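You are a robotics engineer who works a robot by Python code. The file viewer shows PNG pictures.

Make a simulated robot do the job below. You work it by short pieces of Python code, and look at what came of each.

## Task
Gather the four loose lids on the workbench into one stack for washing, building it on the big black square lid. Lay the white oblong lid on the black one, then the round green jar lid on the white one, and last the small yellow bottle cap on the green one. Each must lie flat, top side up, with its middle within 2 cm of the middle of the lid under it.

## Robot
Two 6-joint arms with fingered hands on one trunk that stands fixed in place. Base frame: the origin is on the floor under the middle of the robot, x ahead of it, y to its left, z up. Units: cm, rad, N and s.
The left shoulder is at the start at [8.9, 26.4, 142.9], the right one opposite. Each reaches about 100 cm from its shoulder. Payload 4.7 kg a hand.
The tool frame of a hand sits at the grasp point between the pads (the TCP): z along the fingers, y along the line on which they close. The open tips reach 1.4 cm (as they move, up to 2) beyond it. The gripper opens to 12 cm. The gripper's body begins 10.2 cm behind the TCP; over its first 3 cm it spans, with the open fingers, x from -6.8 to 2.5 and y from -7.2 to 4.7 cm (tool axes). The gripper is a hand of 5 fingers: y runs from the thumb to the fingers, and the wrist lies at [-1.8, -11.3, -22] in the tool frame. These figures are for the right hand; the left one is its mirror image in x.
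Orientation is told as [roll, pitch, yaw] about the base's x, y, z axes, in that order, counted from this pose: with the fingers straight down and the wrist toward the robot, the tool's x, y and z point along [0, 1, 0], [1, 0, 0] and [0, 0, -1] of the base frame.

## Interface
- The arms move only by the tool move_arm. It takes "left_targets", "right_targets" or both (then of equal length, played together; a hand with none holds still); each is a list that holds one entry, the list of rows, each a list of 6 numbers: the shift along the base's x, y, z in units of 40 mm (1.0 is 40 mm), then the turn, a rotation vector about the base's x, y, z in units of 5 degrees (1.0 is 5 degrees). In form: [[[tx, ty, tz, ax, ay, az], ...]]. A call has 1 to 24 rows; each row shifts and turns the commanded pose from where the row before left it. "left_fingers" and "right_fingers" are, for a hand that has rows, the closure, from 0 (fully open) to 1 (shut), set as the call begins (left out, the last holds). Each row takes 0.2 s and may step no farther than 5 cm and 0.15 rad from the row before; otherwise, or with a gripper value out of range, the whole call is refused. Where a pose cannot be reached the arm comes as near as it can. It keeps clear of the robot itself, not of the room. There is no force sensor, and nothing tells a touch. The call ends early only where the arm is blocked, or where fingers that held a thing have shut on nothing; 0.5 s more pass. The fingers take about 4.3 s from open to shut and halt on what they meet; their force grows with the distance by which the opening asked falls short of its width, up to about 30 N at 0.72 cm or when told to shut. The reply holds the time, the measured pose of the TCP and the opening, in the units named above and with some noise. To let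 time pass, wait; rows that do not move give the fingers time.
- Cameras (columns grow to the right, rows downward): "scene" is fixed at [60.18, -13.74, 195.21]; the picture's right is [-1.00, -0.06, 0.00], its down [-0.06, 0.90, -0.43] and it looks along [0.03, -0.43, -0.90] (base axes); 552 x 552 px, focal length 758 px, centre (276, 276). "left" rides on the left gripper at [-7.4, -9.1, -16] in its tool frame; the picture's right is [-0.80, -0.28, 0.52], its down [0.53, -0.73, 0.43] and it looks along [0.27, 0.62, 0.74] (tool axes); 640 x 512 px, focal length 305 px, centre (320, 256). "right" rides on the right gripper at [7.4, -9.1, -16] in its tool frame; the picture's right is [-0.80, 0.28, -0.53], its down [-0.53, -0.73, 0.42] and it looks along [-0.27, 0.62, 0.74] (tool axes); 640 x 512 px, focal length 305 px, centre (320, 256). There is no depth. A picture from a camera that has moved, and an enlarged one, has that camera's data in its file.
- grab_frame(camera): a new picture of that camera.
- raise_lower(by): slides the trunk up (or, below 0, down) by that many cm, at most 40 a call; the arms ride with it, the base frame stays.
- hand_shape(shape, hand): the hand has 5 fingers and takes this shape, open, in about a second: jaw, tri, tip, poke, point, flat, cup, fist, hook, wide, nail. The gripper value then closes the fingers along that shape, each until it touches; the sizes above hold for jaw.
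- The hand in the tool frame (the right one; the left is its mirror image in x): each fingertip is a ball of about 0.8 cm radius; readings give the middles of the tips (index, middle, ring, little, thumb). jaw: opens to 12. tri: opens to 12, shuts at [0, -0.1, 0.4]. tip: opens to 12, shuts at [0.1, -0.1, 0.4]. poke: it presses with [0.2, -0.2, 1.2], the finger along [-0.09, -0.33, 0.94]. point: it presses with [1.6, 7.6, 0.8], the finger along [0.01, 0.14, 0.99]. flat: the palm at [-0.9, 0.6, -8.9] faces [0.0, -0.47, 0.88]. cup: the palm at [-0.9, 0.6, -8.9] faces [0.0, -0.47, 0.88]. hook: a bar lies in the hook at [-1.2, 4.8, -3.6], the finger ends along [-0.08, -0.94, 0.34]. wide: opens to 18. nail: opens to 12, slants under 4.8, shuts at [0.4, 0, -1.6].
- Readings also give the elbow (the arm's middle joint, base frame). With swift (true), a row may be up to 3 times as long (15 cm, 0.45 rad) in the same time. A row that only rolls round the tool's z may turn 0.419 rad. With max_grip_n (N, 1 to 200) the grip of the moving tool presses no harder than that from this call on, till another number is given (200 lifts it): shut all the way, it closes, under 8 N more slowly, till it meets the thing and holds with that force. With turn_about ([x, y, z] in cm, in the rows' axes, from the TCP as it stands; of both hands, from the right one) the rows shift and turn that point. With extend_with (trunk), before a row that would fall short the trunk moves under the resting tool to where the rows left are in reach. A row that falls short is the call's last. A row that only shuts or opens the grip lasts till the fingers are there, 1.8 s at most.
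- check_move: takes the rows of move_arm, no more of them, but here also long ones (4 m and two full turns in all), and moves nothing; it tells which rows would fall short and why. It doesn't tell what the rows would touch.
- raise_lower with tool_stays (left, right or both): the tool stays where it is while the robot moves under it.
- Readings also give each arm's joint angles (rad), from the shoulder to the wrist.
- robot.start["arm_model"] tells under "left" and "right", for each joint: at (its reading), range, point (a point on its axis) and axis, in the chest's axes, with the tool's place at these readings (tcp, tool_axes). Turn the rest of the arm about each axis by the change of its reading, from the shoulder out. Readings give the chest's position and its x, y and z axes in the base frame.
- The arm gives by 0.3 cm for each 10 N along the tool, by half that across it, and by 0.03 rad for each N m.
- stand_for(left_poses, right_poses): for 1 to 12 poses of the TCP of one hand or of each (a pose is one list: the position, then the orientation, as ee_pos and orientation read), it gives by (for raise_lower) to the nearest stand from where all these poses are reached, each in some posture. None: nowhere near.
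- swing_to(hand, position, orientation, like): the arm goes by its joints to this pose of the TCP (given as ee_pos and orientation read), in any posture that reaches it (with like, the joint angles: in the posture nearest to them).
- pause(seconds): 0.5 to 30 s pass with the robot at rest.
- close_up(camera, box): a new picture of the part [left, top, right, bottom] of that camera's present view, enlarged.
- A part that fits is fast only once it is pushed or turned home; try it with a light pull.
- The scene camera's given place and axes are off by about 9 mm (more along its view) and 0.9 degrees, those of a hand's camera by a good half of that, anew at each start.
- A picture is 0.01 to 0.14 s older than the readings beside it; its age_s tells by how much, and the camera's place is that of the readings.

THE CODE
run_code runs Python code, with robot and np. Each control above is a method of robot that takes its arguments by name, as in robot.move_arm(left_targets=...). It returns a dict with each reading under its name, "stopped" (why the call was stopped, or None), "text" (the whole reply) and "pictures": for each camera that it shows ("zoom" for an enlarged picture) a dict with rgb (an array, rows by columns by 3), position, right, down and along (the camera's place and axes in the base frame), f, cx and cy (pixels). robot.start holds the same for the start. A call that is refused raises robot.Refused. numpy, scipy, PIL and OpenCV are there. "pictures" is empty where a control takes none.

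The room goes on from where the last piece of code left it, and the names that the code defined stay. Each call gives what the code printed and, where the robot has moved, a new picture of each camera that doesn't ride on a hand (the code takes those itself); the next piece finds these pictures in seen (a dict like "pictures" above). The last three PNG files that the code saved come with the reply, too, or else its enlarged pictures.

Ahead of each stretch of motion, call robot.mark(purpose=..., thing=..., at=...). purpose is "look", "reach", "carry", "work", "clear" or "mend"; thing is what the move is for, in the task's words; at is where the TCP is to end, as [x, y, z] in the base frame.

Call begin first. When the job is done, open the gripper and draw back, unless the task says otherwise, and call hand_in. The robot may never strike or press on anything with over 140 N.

Request:
begin()

```text
The code runs in /workdir/runs/start0.
t: 0.0
left_ee_pos: [70.79, -1.68, 125.77]
left_orientation: [0.001, 0.003, -0.002]
left_grip_width: 11.96
left_shape: jaw
left_fingertips: [[-0.71, 6.78, 0.39], [1.34, 6.87, 0.41], [3.36, 6.94, -0.02], [5.15, 6.66, -2.14], [0.05, -6.93, 0.34]]
left_joint angles: [1.047, -0.258, 0.0, 1.641, -0.311, -2.002, 0.257]
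left_elbow: [41.69, 9.38, 121.43]
right_ee_pos: [35.22, -50.87, 104.7]
right_orientation: [0.004, 0.002, 0.001]
right_grip_width: 11.96
right_shape: jaw
right_fingertips: [[0.68, 6.93, 0.39], [-1.33, 6.71, 0.53], [-3.37, 6.93, 0.0], [-5.03, 6.68, -2.26], [-0.02, -6.9, 0.24]]
right_joint angles: [-0.668, 1.571, 0.0, 2.391, 0.452, -0.705, 1.152]
right_elbow: [0.25, -68.98, 142.78]
trunk travel left (down, up): [-89.5, 4.5]
chest position: [0.43, -0.38, 141.72]
chest axes: [[1.0, -0.0002, -0.0031], [0.0002, 1.0, 0.0028], [0.0031, -0.0028, 1.0]]
at 0 s; pictures: scene
```

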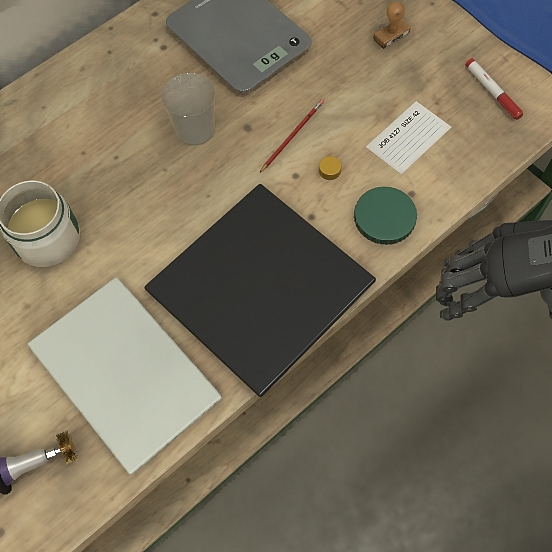

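```python
from PIL import Image
import cv2
print({k:v for k,v in robot.start.items() if k not in ('pictures',)})
P={}
for c in ['scene','left','right']:
    r=robot.grab_frame(camera=c)
    P[c]=r['pictures'][c]
    print(c,{k:v for k,v in P[c].items() if k!='rgb'})
    im=Image.fromarray(P[c]['rgb']); im=im.resize((im.width*2,im.height*2),Image.LANCZOS); im.save(c+'.png')
```

```text
{'stopped': None, 'text': 't: 0.0\nleft_ee_pos: [70.79, -1.68, 125.77]\nleft_orientation: [0.001, 0.003, -0.002]\nleft_grip_width: 11.96\nleft_shape: jaw\nleft_fingertips: [[-0.71, 6.78, 0.39], [1.34, 6.87, 0.41], [3.36, 6.94, -0.02], [5.15, 6.66, -2.14], [0.05, -6.93, 0.34]]\nleft_joint angles: [1.047, -0.258, 0.0, 1.641, -0.311, -2.002, 0.257]\nleft_elbow: [41.69, 9.38, 121.43]\nright_ee_pos: [35.22, -50.87, 104.7]\nright_orientation: [0.004, 0.002, 0.001]\nright_grip_width: 11.96\nright_shape: jaw\nright_fingertips: [[0.68, 6.93, 0.39], [-1.33, 6.71, 0.53], [-3.37, 6.93, 0.0], [-5.03, 6.68, -2.26], [-0.02, -6.9, 0.24]]\nright_joint angles: [-0.668, 1.571, 0.0, 2.391, 0.452, -0.705, 1.152]\nright_elbow: [0.25, -68.98, 142.78]\ntrunk travel left (down, up): [-89.5, 4.5]\nchest position: [0.43, -0.38, 141.72]\nchest axes: [[1.0, -0.0002, -0.0031], [0.0002, 1.0, 0.0028], [0.0031, -0.0028, 1.0]]', 't': 0.0, 'left_ee_pos': [70.79, -1.68, 125.77], 'left_orientation': [0.001, 0.003, -0.002], 'left_grip_width': 11.96, 'left_shape': 'jaw', 'left_fingertips': [[-0.71, 6.78, 0.39], [1.34, 6.87, 0.41], [3.36, 6.94, -0.02], [5.15, 6.66, -2.14], [0.05, -6.93, 0.34]], 'left_joint angles': [1.047, -0.258, 0.0, 1.641, -0.311, -2.002, 0.257], 'left_elbow': [41.69, 9.38, 121.43], 'right_ee_pos': [35.22, -50.87, 104.7], 'right_orientation': [0.004, 0.002, 0.001], 'right_grip_width': 11.96, 'right_shape': 'jaw',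 'right_fingertips': [[0.68, 6.93, 0.39], [-1.33, 6.71, 0.53], [-3.37, 6.93, 0.0], [-5.03, 6.68, -2.26], [-0.02, -6.9, 0.24]], 'right_joint angles': [-0.668, 1.571, 0.0, 2.391, 0.452, -0.705, 1.152], 'right_elbow': [0.25, -68.98, 142.78], 'trunk travel left (down, up)': [-89.5, 4.5], 'chest position': [0.43, -0.38, 141.72], 'chest axes': [[1.0, -0.0002, -0.0031], [0.0002, 1.0, 0.0028], [0.0031, -0.0028, 1.0]], 'arm_model': {'left': {'at': [1.0465, -0.25848, 0.0, 1.64026, -0.31049, -2.00207, 0.25621], 'range': [[-1.15192, 2.96706], [-0.40143, 2.56563], [0.0, 0.0], [0.03491, 2.51327], [-2.86234, 2.86234], [-2.00713, 2.00713], [-3.00197, 3.00197]], 'point': [[6.56, 19.52, 0.0], [8.49, 26.75, 1.05], [17.92, 21.85, -6.11], [41.52, 9.61, -20.12], [48.66, 5.95, -12.71], [58.55, 0.93, 6.49], [61.88, 0.91, 2.12]], 'axis': [[0.0009, -0.9562, -0.2929], [0.498, -0.2535, 0.8293], [0.0, 0.0, 0.0], [-0.4587, -0.8886, 0.0038], [-0.4458, 0.2264, -0.8661], [-0.2018, -0.968, -0.1491], [-0.6059, 0.0038, 0.7955]], 'slides': [False, False, False, False, False, False, False], 'tcp': [70.0, -0.95, -15.47], 'tool_axes': [[0.0002, 1.0, -0.0046], [1.0, -0.0002, 0.0052], [0.0052, -0.0046, -1.0]]}, 'right': {'at': [-0.66916, 1.57045, 0.0, 2.3911, 0.45239, -0.70564, 1.15157], 'range': [[-1.15192, 2.96706], [-0.40143, 2.56563], [0.0, 0.0], [0.03491, 2.51327], [-2.86234, 2.86234], [-2.00713, 2.00713], [-3.00197, 3.00197]], 'point': [[6.56, -18.73, 0.11], [5.17, -26.15, 0.58], [2.82, -38.71, 1.39], [-0.12, -68.63, 1.35], [8.33, -65.06, -4.58], [23.2, -51.95, -14.51], [26.53, -51.97, -18.89]], 'axis': [[-0.0009, -0.9545, 0.2982], [-0.7862, 0.1849, 0.5896], [0.0, 0.0, 0.0], [0.59, -0.059, 0.8052], [0.6705, 0.5913, -0.448], [0.7273, -0.4046, 0.5545], [0.6055, -0.0023, -0.7959]], 'slides': [False, False, False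, False, False, False, False], 'tcp': [34.64, -50.23, -36.5], 'tool_axes': [[-0.0008, 1.0, -0.0035], [1.0, 0.0008, 0.0046], [0.0046, -0.0035, -1.0]]}}}
scene {'position': array([ 60.18, -13.74, 195.21]), 'right': array([-0.9979, -0.0642,  0.    ]), 'down': array([-0.0579,  0.8997, -0.4327]), 'along': array([ 0.0278, -0.4318, -0.9015]), 'f': 758.3, 'cx': 276.0, 'cy': 276.0, 'age_s': 0.108}
left {'position': array([ 61.86,  -8.92, 141.85]), 'right': array([-0.2801, -0.8021, -0.5275]), 'down': array([-0.7332,  0.5334, -0.4218]), 'along': array([ 0.6196,  0.2686, -0.7375]), 'f': 304.7, 'cx': 320.0, 'cy': 256.0, 'age_s': 0.039}
right {'position': array([ 26.19, -43.54, 120.61]), 'right': array([ 0.2814, -0.8049,  0.5224]), 'down': array([-0.7321, -0.532 , -0.4254]), 'along': array([ 0.6204, -0.2628, -0.739 ]), 'f': 304.7, 'cx': 320.0, 'cy': 256.0, 'age_s': 0.043}
at 0 s; pictures: scene.png, left.png, right.png
```

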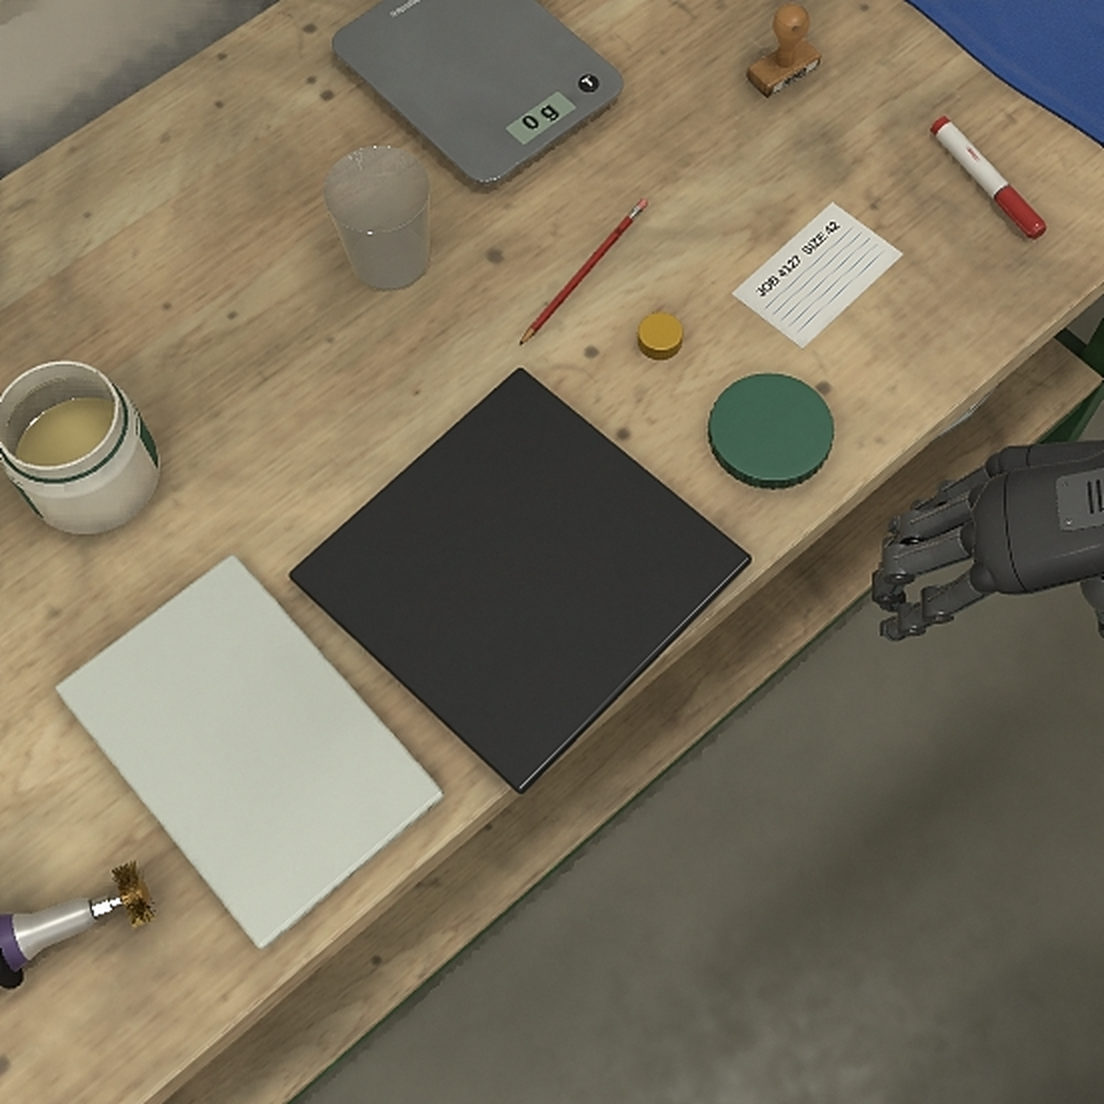

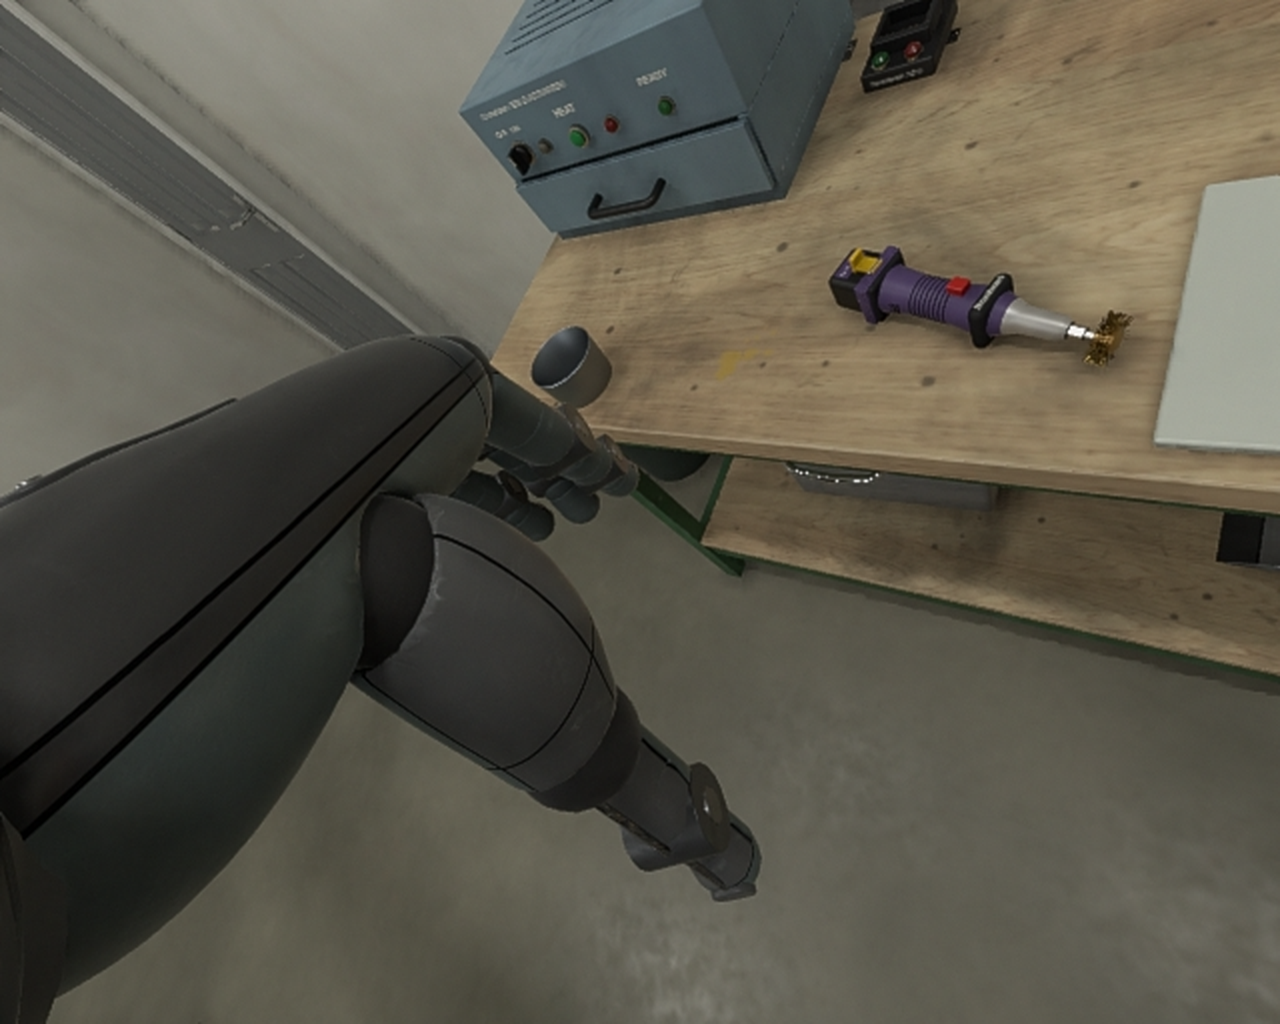

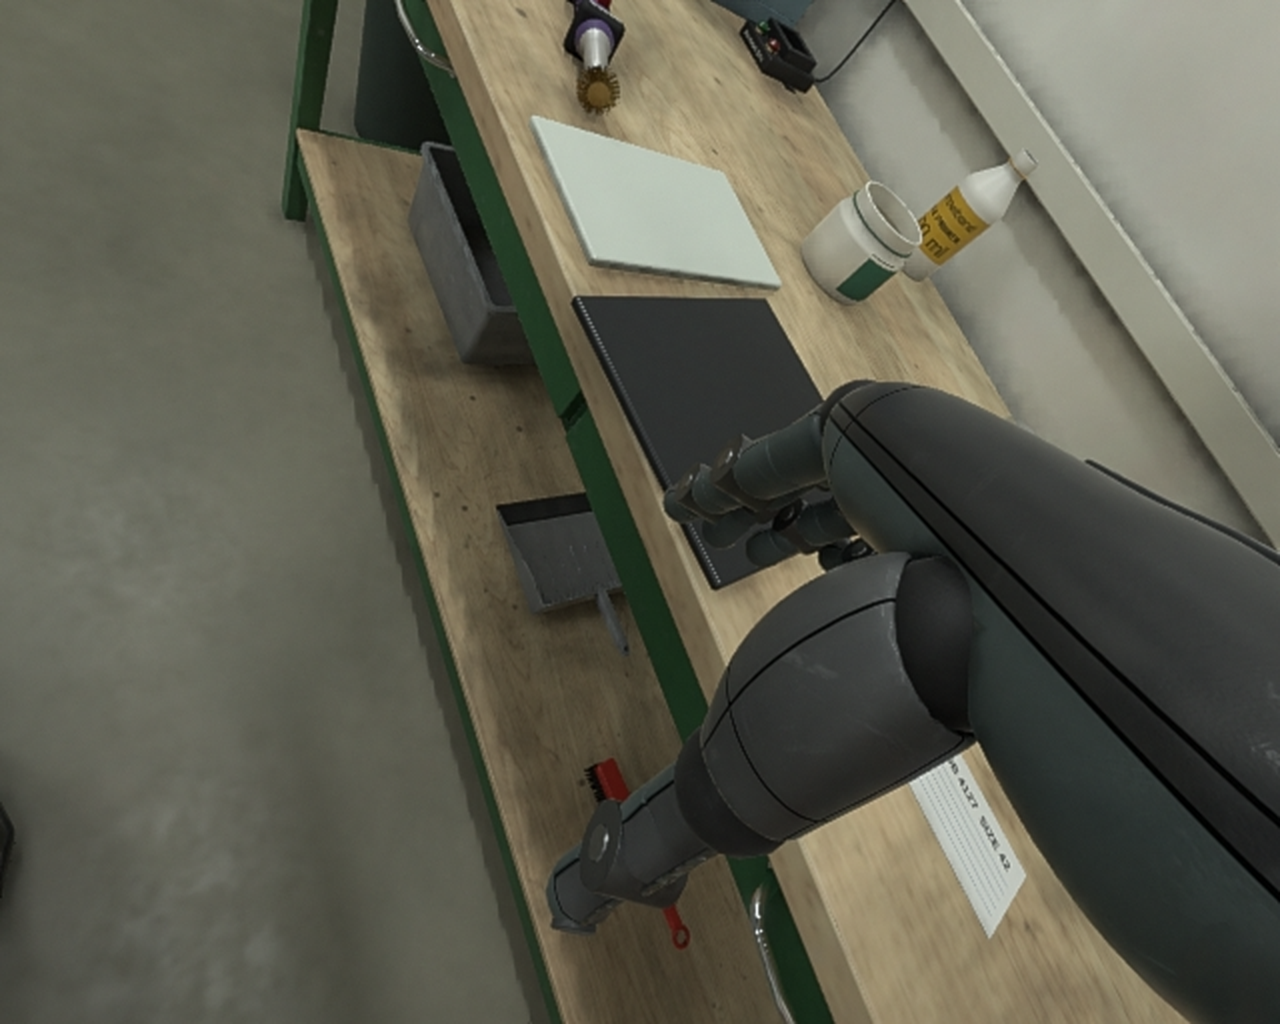

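```python
def ray(p,u,v):
    d=p['along']+p['right']*(u-p['cx'])/p['f']+p['down']*(v-p['cy'])/p['f']
    return np.array(p['position'],float),d/np.linalg.norm(d)
def onz(p,u,v,z):
    o,d=ray(p,u,v); return o+d*(z-o[2])/d[2]
def tri(obs):
    A=np.zeros((3,3));b=np.zeros(3);R=[]
    for p,u,v in obs:
        o,d=ray(p,u,v);M=np.eye(3)-np.outer(d,d);A+=M;b+=M@o;R.append((M,o))
    x=np.linalg.solve(A,b)
    return x,[round(float(np.linalg.norm(M@(x-o))),2) for M,o in R]
def proj(p,X):
    d=np.array(X,float)-p['position']
    return np.array([p['cx']+p['f']*(d@p['right'])/(d@p['along']),p['cy']+p['f']*(d@p['down'])/(d@p['along'])])
np.set_printoptions(precision=2,suppress=True)
S,L,Rr=P['scene'],P['left'],P['right']
def h(p,u,v): return (p,u/2,v/2)
print('W front left',tri([h(S,261,946),h(L,1156,440),h(Rr,532,116)]))
print('W back left',tri([h(S,57,688),h(L,1207,185),h(Rr,722,171)]))
print('W front right',tri([h(S,442,794),h(Rr,591,259)]))
print('W back right',tri([h(S,233,556),h(Rr,780,285)]))
print('B front left',tri([h(S,521,791),h(Rr,575,297)]))
print('B back left',tri([h(S,290,575),h(Rr,766,299)]))
print('B front right',tri([h(S,751,558),h(Rr,717,586)]))
print('card',tri([h(S,903,254),h(Rr,990,937)]),tri([h(S,833,202),h(Rr,1026,876)]))
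Z={}
def zoom(cam,box,name):
    r=robot.close_up(camera=cam,box=box); p=r['pictures']['zoom']; Z[name]=p
    Image.fromarray(p['rgb']).save(name+'.png'); print(name,p['rgb'].shape,p['f'],p['cx'],p['cy']); return p
zoom('scene',[15,265,235,485],'zw')
zoom('right',[250,40,410,168],'zrw')
zoom('left',[540,170,640,250],'zlw')
```

```text
W front left (array([ 82.13, -31.54,  90.81]), [1.61, 1.54, 0.12])
W back left (array([ 99.49, -48.91,  90.99]), [1.58, 1.29, 0.33])
W front right (array([ 69.68, -43.17,  91.8 ]), [0.78, 0.78])
W back right (array([ 87.39, -60.4 ,  91.57]), [0.99, 0.99])
B front left (array([ 64.16, -43.72,  92.09]), [0.71, 0.71])
B back left (array([ 82.84, -59.13,  91.73]), [0.91, 0.91])
B front right (array([ 48.63, -61.9 ,  92.36]), [1.42, 1.42])
card (array([ 36.84, -92.63,  89.44]), [1.95, 1.95]) (array([ 42.61, -97.81,  89.37]), [1.93, 1.93])
zw (552, 552, 3) 1902.7 654.9 27.6
zrw (512, 640, 3) 1219.0 280.0 864.0
zlw (512, 640, 3) 1950.3 -1408.0 550.4
at 0 s; pictures: zw.png, zrw.png, zlw.png
```

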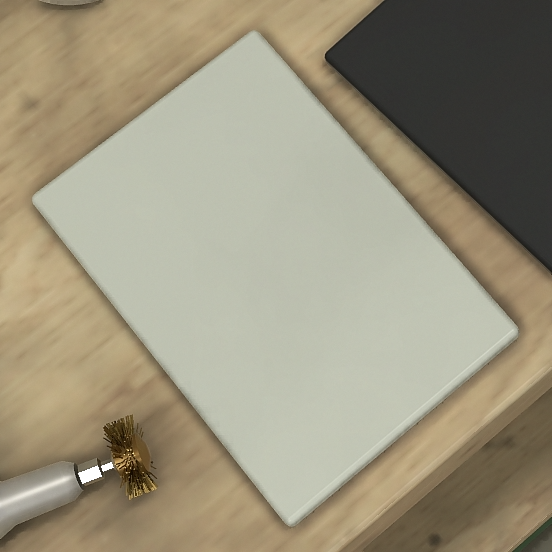

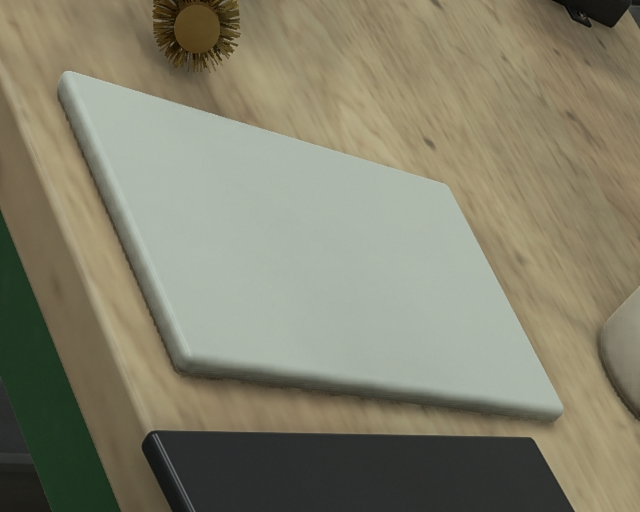

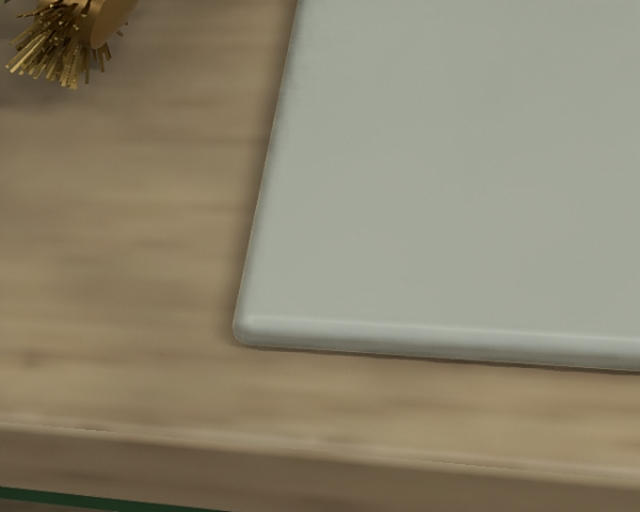

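```python
def mosaic(cam,n=4):
    W,H=(552,552) if cam=='scene' else (640,512)
    rows=[];first=None
    for j in range(n):
        row=[]
        for i in range(n):
            p=robot.close_up(camera=cam,box=[i*W//n,j*H//n,(i+1)*W//n,(j+1)*H//n])['pictures']['zoom']
            if first is None: first=p
            row.append(p['rgb'])
        rows.append(np.hstack(row))
    q=dict(first);q['rgb']=np.vstack(rows);return q
M0={c:mosaic(c) for c in ['scene','left','right']}
for c in M0: print(c,M0[c]['rgb'].shape,{k:v for k,v in M0[c].items() if k!='rgb'})
def ortho(p,z,x0=20,x1=130,y0=-115,y1=-5,s=12):
    # image col -> -x... use col = (x1-x)*s , row=(y-y0)*s like scene
    cols=np.arange(int((x1-x0)*s));rws=np.arange(int((y1-y0)*s))
    X,Y=np.meshgrid(x1-cols/s,y0+rws/s)
    D=np.stack([X,Y,np.full_like(X,z)],-1)-p['position']
    a=D@p['along'];a[a<1]=1e-3
    u=p['cx']+p['f']*(D@p['right'])/a-0.5;v=p['cy']+p['f']*(D@p['down'])/a-0.5
    return cv2.remap(p['rgb'],u.astype('f4'),v.astype('f4'),cv2.INTER_LINEAR)
O={c:ortho(M0[c],90.3) for c in M0}
for c in O: Image.fromarray(O[c]).save('o_'+c+'.png')
```

```text
scene (2208, 2208, 3) {'position': array([ 60.18, -13.74, 195.21]), 'right': array([-1.  , -0.06,  0.  ]), 'down': array([-0.06,  0.9 , -0.43]), 'along': array([ 0.03, -0.43, -0.9 ]), 'f': 3033.2, 'cx': 1104.0, 'cy': 1104.0, 'age_s': 0.108}
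left (2048, 2560, 3) {'position': array([ 61.86,  -8.92, 141.85]), 'right': array([-0.28, -0.8 , -0.53]), 'down': array([-0.73,  0.53, -0.42]), 'along': array([ 0.62,  0.27, -0.74]), 'f': 1219.0, 'cx': 1280.0, 'cy': 1024.0, 'age_s': 0.039}
right (2048, 2560, 3) {'position': array([ 26.19, -43.54, 120.61]), 'right': array([ 0.28, -0.8 ,  0.52]), 'down': array([-0.73, -0.53, -0.43]), 'along': array([ 0.62, -0.26, -0.74]), 'f': 1219.0, 'cx': 1280.0, 'cy': 1024.0, 'age_s': 0.043}
at 0 s; pictures: o_scene.png, o_left.png, o_right.png
```

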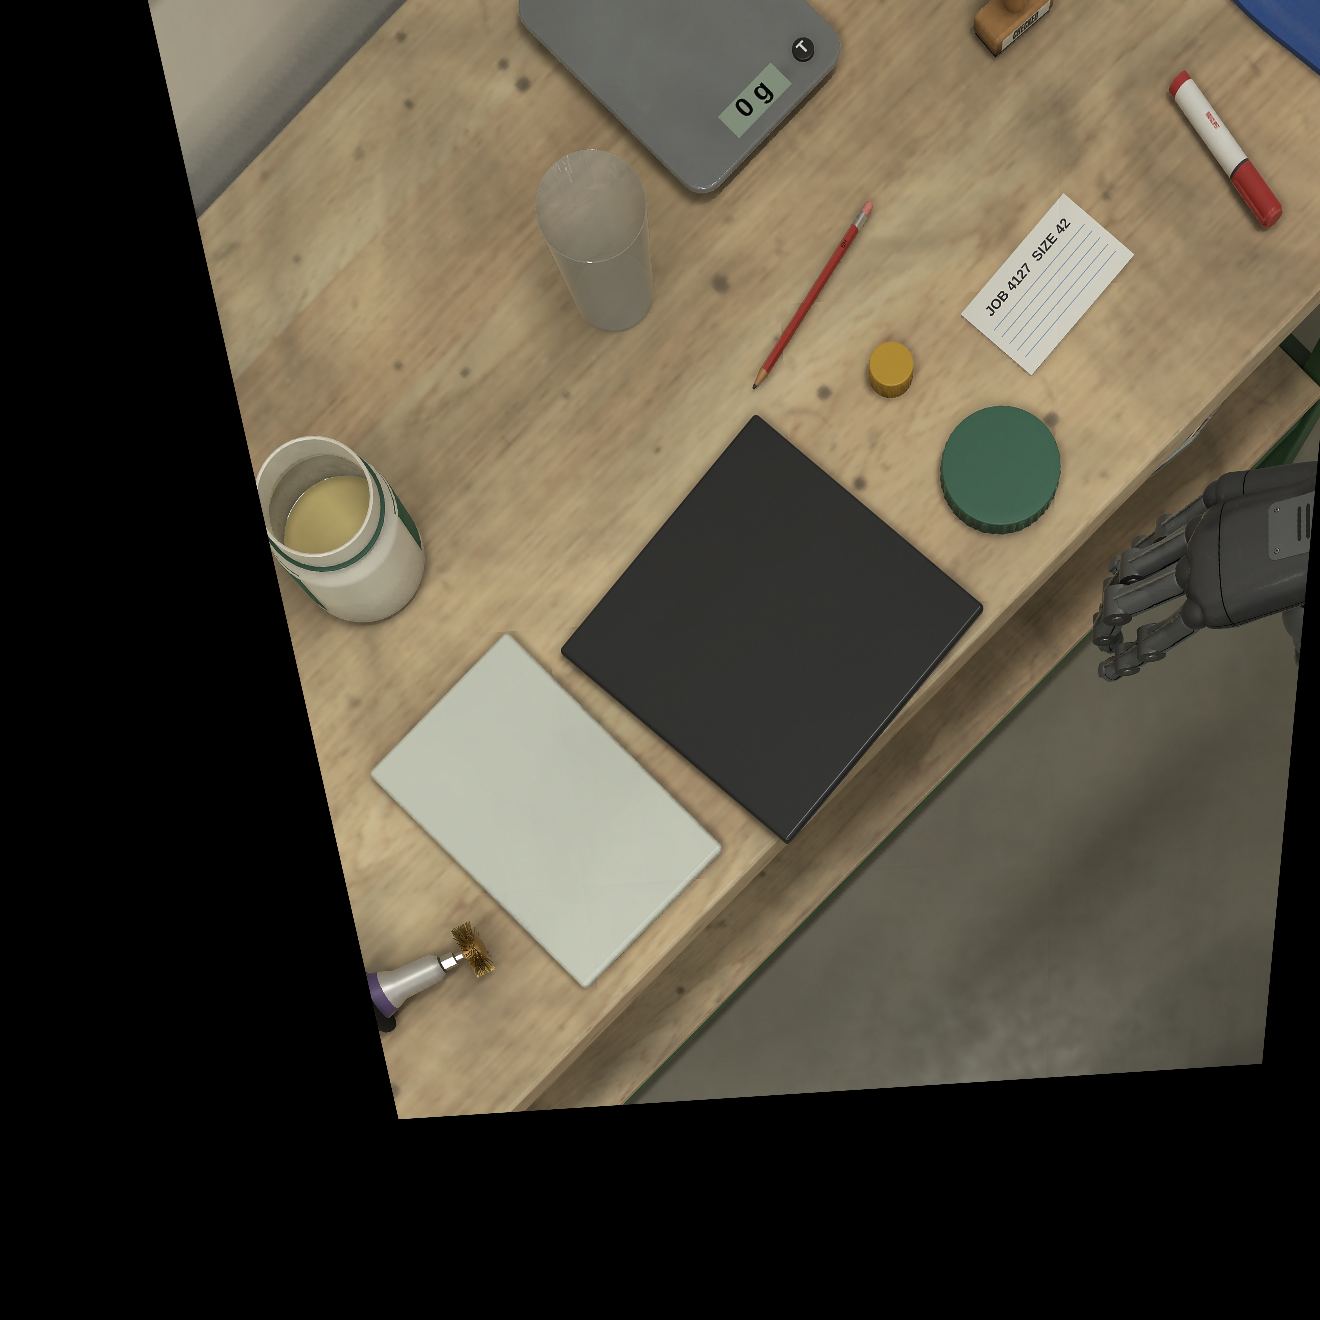

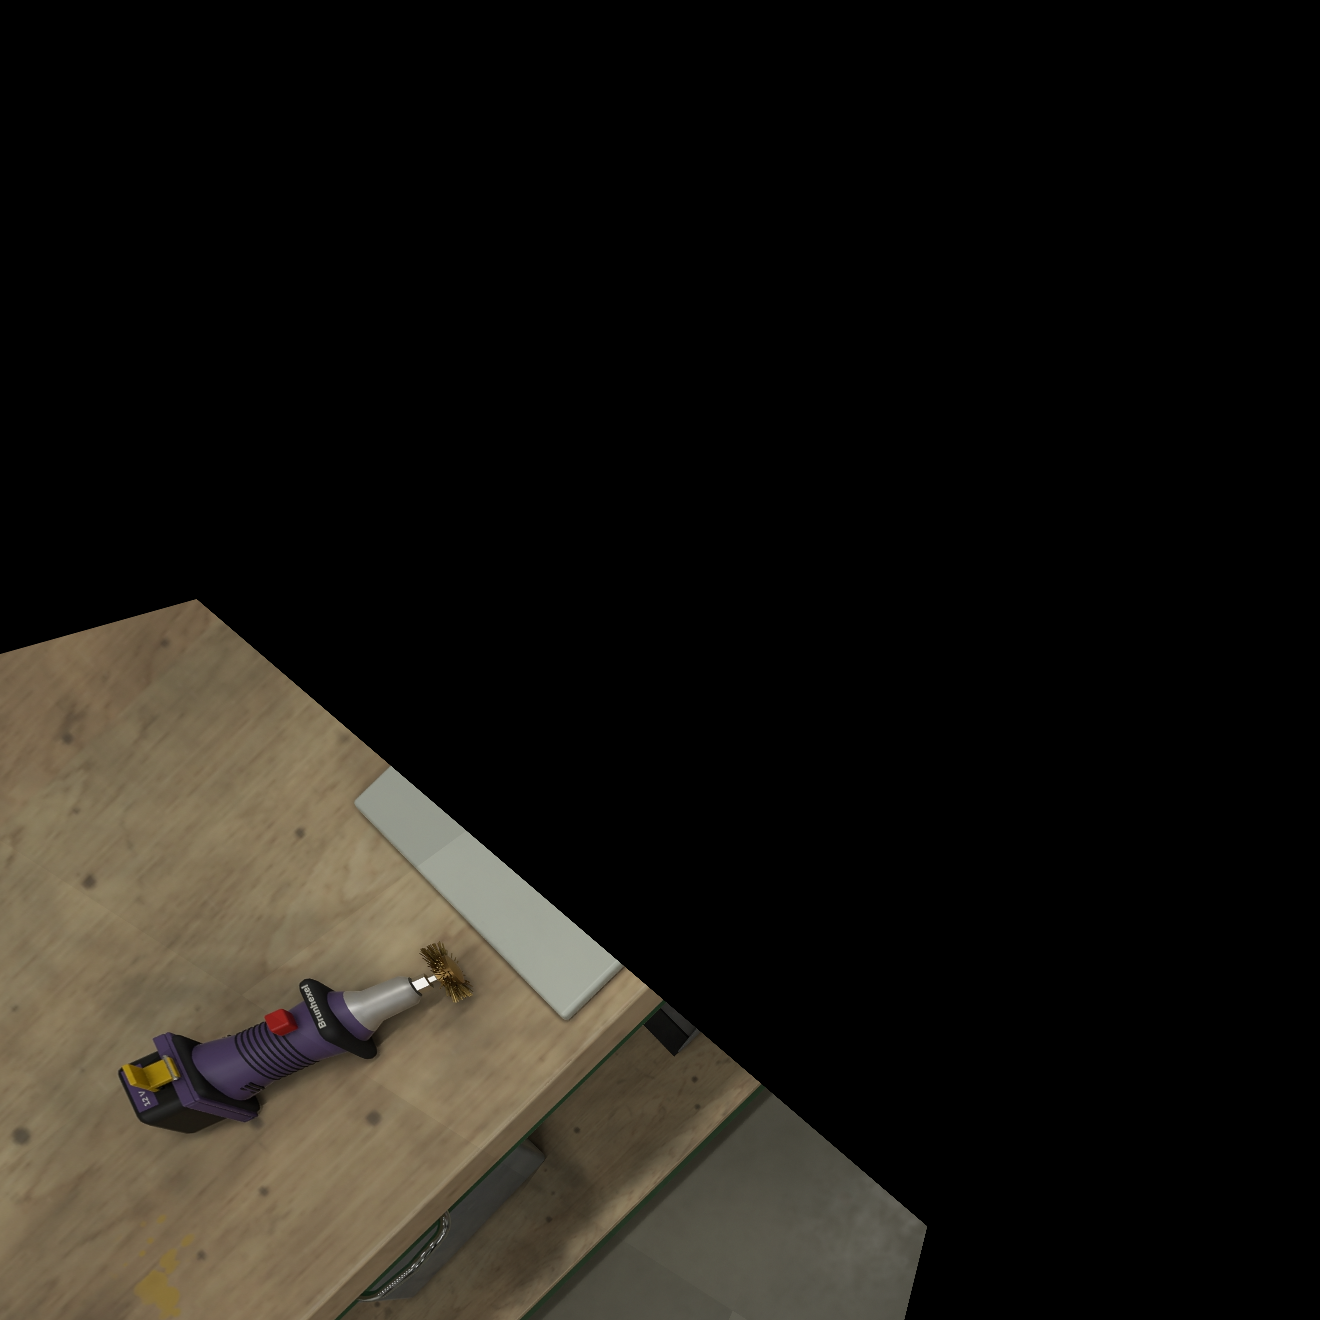

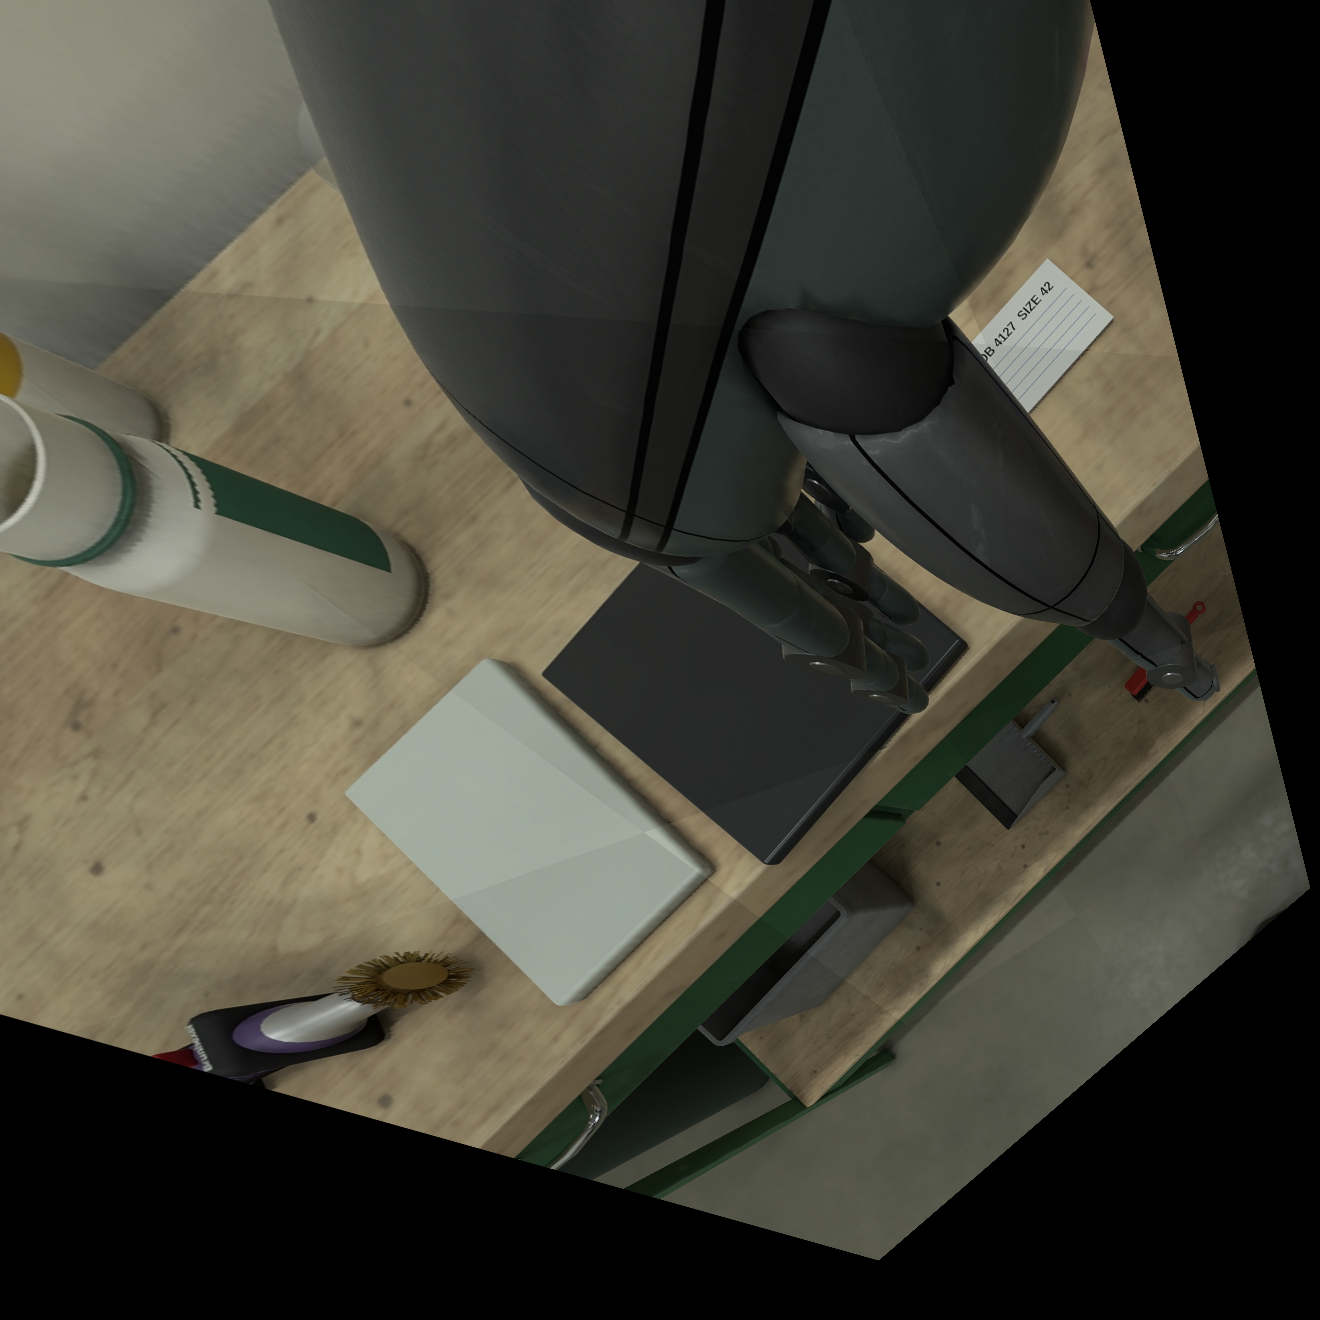

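```python
from scipy.optimize import least_squares
from scipy.spatial.transform import Rotation as Rot
for c in M0: M0[c]['cam']=c
for c in P: P[c]['cam']=c
CI={'scene':0,'left':1,'right':2}
cal=np.zeros(18)
def cor(p,cal_=None):
    k=(cal if cal_ is None else cal_)[6*CI[p['cam']]:][:6]
    A=np.stack([p['right'],p['down'],p['along']],1)
    A2=A@Rot.from_rotvec(k[3:]).as_matrix()
    q=dict(p);q['position']=p['position']+A@k[:3];q['right'],q['down'],q['along']=A2.T
    return q
def o2w(c,r,z=90.3,x1=130,y0=-115,s=12): return np.array([x1-c/s,y0+r/s,z])
man=[{'left':(374,1118),'right':(385,1101)},{'left':(300,833),'right':(312,818)},{'left':(89,881),'right':(97,869)},
{'left':(67,739),'right':(77,726)},{'left':(165,643),'right':(176,630)},{'scene':(398,366),'right':(408,402)},{'scene':(297,259),'right':(310,299)},
{'scene':(355,703),'left':(345,738),'right':(357,724)},{'scene':(1064,194),'right':(1047,259)},{'scene':(1134,254),'right':(1114,317)}]
tab=[[(M0[c],*proj(M0[c],o2w(*m[c]))) for c in m] for m in man]
sig=np.array([.5,.5,.9,.009,.009,.009]+[.3,.3,.4,.005,.005,.005]*2)
def solve(tab,free=[],known=[],st=0.1):
    def res(x):
        k=x[:18];r=list(k/sig);C={}
        def g(p):
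            if id(p) not in C: C[id(p)]=cor(p,k)
            return C[id(p)]
        for ob in tab:
            X=np.array([onz(g(p),u,v,x[18]) for p,u,v in ob]);r+=list(((X-X.mean(0))[:,:2]/st).ravel())
        for ob,s in free:
            oo=[(g(p),u,v) for p,u,v in ob];X,_=tri(oo)
            for q,u,v in oo:
                o,d=ray(q,u,v);r+=list(np.cross(d,X-o)/s)
        for p,u,v,X,s in known:
            o,d=ray(g(p),u,v);r+=list(np.cross(d,X-o)/s)
        return np.array(r)
    f=least_squares(res,np.r_[cal,90.3],x_scale=np.r_[sig,1],loss='soft_l1',f_scale=2.5)
    cov=np.linalg.inv(f.jac.T@f.jac)
    print('z',f.x[18],'+-',cov[18,18]**.5,'cal/sig',f.x[:18]/sig,'rms',np.sqrt(np.mean(f.fun[18:]**2)))
    return f.x[:18],f.x[18]
cal,ZT=solve(tab)
def hp(im):
    g=np.log(cv2.cvtColor(im,cv2.COLOR_RGB2GRAY).astype('f4')+5)
    return cv2.GaussianBlur(g,(0,0),1.5)-cv2.GaussianBlur(g,(0,0),7)
def wood(im):
    hsv=cv2.cvtColor(cv2.GaussianBlur(im,(0,0),2),cv2.COLOR_RGB2HSV)
    return (hsv[...,0]>10)&(hsv[...,0]<25)&(hsv[...,1]>55)&(hsv[...,1]<125)&(hsv[...,2]>70)
def match(pa,pb,z,w=30,sr=12,step=40,thr=.7,edge=True):
    a,b=cor(pa),cor(pb);A,B=ortho(a,z),ortho(b,z);ha,hb=hp(A),hp(B);m=wood(A)&wood(B);out=[]
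    for r in range(w+sr,A.shape[0]-w-sr,step):
        for c in range(w+sr,A.shape[1]-w-sr,step):
            if m[r-w-6:r+w+6,c-w-6:c+w+6].mean()<.99: continue
            X=o2w(c,r,z)
            if X[0]-X[1]<111: continue
            cc=cv2.matchTemplate(hb[r-w-sr:r+w+sr,c-w-sr:c+w+sr],ha[r-w:r+w,c-w:c+w],cv2.TM_CCOEFF_NORMED)
            j,i=np.unravel_index(cc.argmax(),cc.shape)
            if cc.max()<thr or min(i,j)==0 or max(i,j)==2*sr: continue
            di=(cc[j,i-1]-cc[j,i+1])/2/(cc[j,i-1]+cc[j,i+1]-2*cc[j,i]);dj=(cc[j-1,i]-cc[j+1,i])/2/(cc[j-1,i]+cc[j+1,i]-2*cc[j,i])
            out.append([(pa,*proj(a,X)),(pb,*proj(b,o2w(c+i-sr+di,r+j-sr+dj,z)))])
    return out
auto=[]
for a,b in [('scene','left'),('scene','right'),('left','right')]:
    m=match(M0[a],M0[b],ZT,w=24,step=30);print(a,b,len(m));auto+=m
cal,ZT=solve(tab+auto,st=0.06)
O={c:ortho(cor(M0[c]),ZT) for c in M0}
Image.fromarray((O['scene']//2+O['right']//2)).save('mix.png')
```

```text
z 88.72671166697616 +- 0.4990356129019627 cal/sig [-0.54  0.59  0.39 -1.74 -1.65  1.41  0.2  -0.66 -0.09 -0.34  0.03 -0.81
 -0.36  0.34 -0.71 -1.18 -0.07 -0.84] rms 0.3099686124437551
scene left 15
scene right 63
left right 120
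z 88.52719768437802 +- 0.42917449962968535 cal/sig [-0.52  0.57  0.39 -1.97 -1.59  1.54  0.77 -1.12 -0.72 -1.55 -0.33 -0.75
 -1.15 -0.09 -0.63 -1.69 -0.03 -0.82] rms 0.35469856089553353
at 0 s; pictures: mix.png
```

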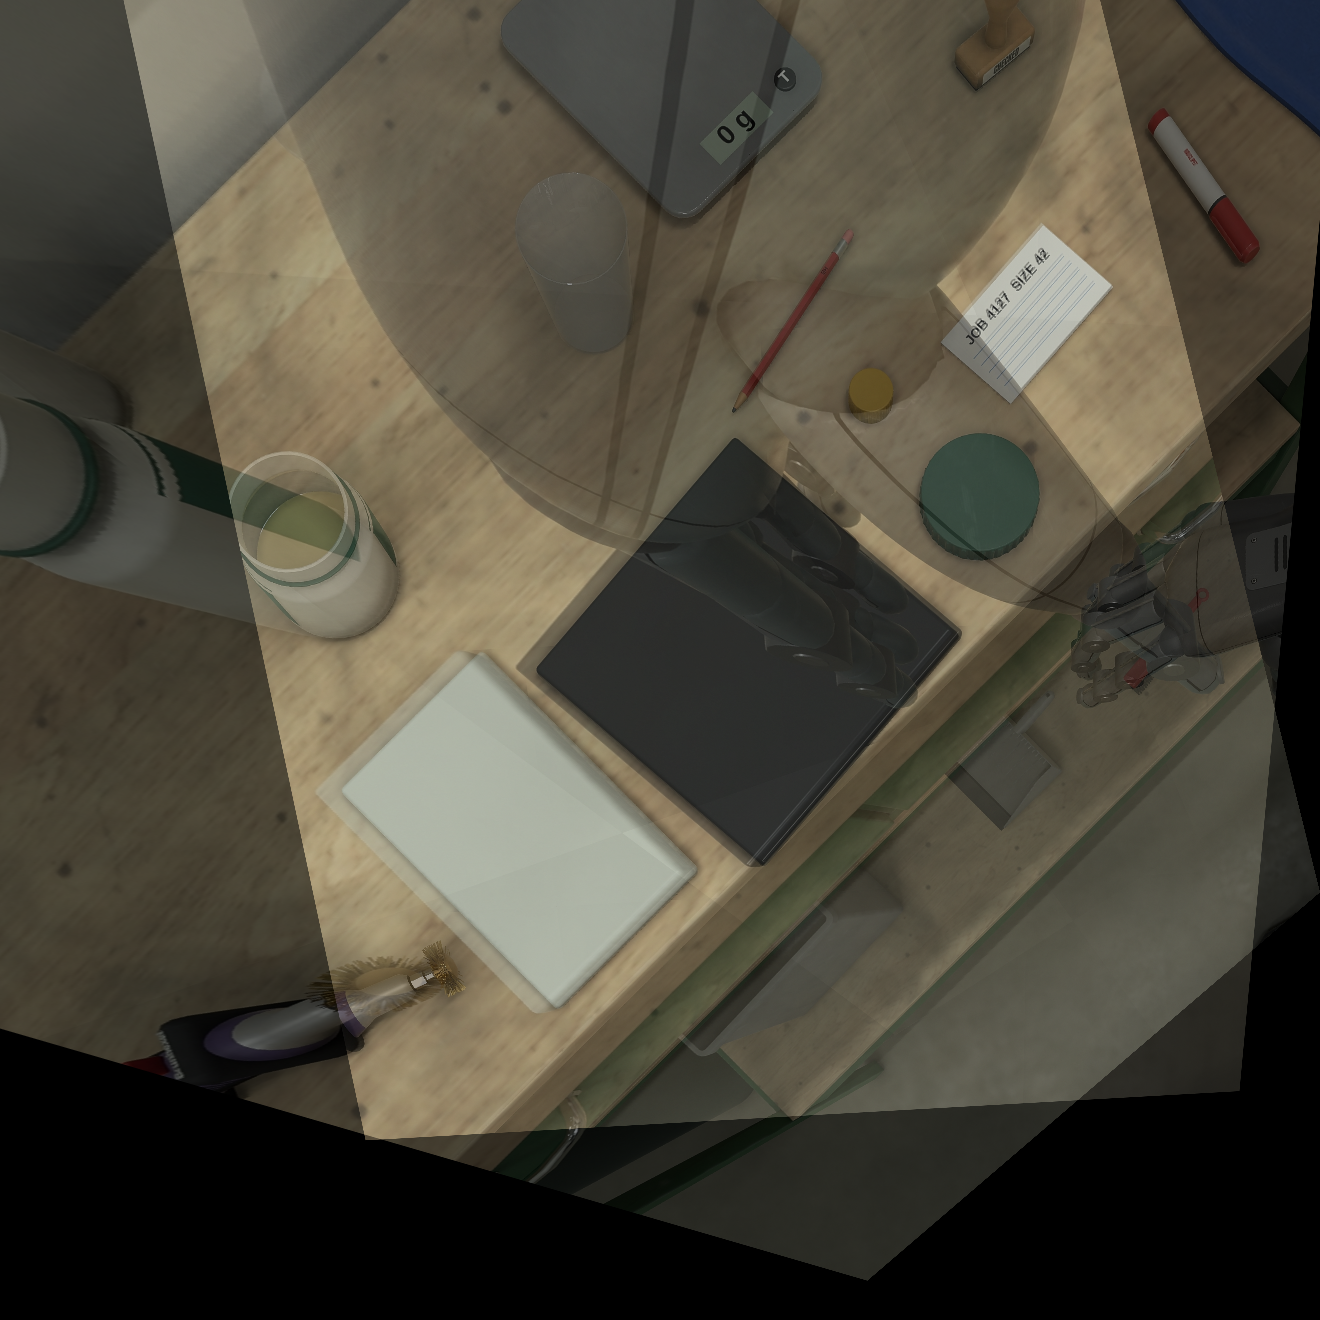

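```python
Sc=cor(M0['scene']);Rc=cor(M0['right']);Lc=cor(M0['left'])
def seg(im,kind):
    hsv=cv2.cvtColor(cv2.GaussianBlur(im,(0,0),1),cv2.COLOR_RGB2HSV);H,S_,V=[hsv[...,i].astype(int) for i in range(3)]
    if kind=='white': m=(S_<50)&(V>130)&(H>25)
    if kind=='black': m=(V<75)&(S_<70)
    if kind=='green': m=(H>60)&(H<95)&(S_>50)&(V>70)
    if kind=='yellow': m=(H>15)&(H<30)&(S_>150)&(V>145)
    return m.astype('u1')
def outline(p,kind,z,near):
    o=ortho(p,z);m=cv2.morphologyEx(seg(o,kind),cv2.MORPH_OPEN,np.ones((5,5)))
    cs,_=cv2.findContours(m,cv2.RETR_EXTERNAL,cv2.CHAIN_APPROX_NONE)
    cs=[np.stack([130-c[:,0,0]/12,-115+c[:,0,1]/12],1).astype('f4') for c in cs if cv2.contourArea(c)>600]
    c=min(cs,key=lambda c:np.linalg.norm(c.mean(0)-near));r=cv2.minAreaRect(c)
    print(kind,np.array(r[0]),np.array(r[1]),round(r[2],1),cv2.boxPoints(r).tolist() if kind in('white','black') else '');return r
outline(Sc,'white',ZT+.8,[86,-46]);outline(Sc,'black',ZT+.8,[67,-60]);outline(Sc,'green',ZT+1.6,[48,-74]);outline(Sc,'yellow',ZT+1.5,[57,-82])
for nm,p in [('scene',Sc),('right',Rc),('left',Lc)]:
    pass
zoom('scene',[305,140,425,260],'zg')
zoom('scene',[425,210,552,337],'zh')
zoom('right',[275,110,335,158],'zr2')
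```

```text
white [ 86.51 -45.61] [16.47 25.58] 44.7 [[71.66360473632812, -42.313575744628906], [89.66554260253906, -60.486961364746094], [101.36541748046875, -48.8974609375], [83.36347961425781, -30.724075317382812]]
black [ 67.53 -60.34] [25.49 25.03] 49.5 [[49.73780822753906, -61.902488708496094], [68.77011108398438, -78.16123962402344], [85.32894897460938, -58.77765655517578], [66.29664611816406, -42.51890563964844]]
green [ 48.58 -73.04] [9.58 9.5 ] 90.0 
yellow [ 57.5  -81.58] [3.5 3.5] 90.0 
zg (552, 552, 3) 3488.2 -133.4 625.6
zh (552, 552, 3) 3295.9 -647.6 286.9
zr2 (512, 640, 3) 3250.6 480.0 1557.3
at 0 s; pictures: zg.png, zh.png, zr2.png
```

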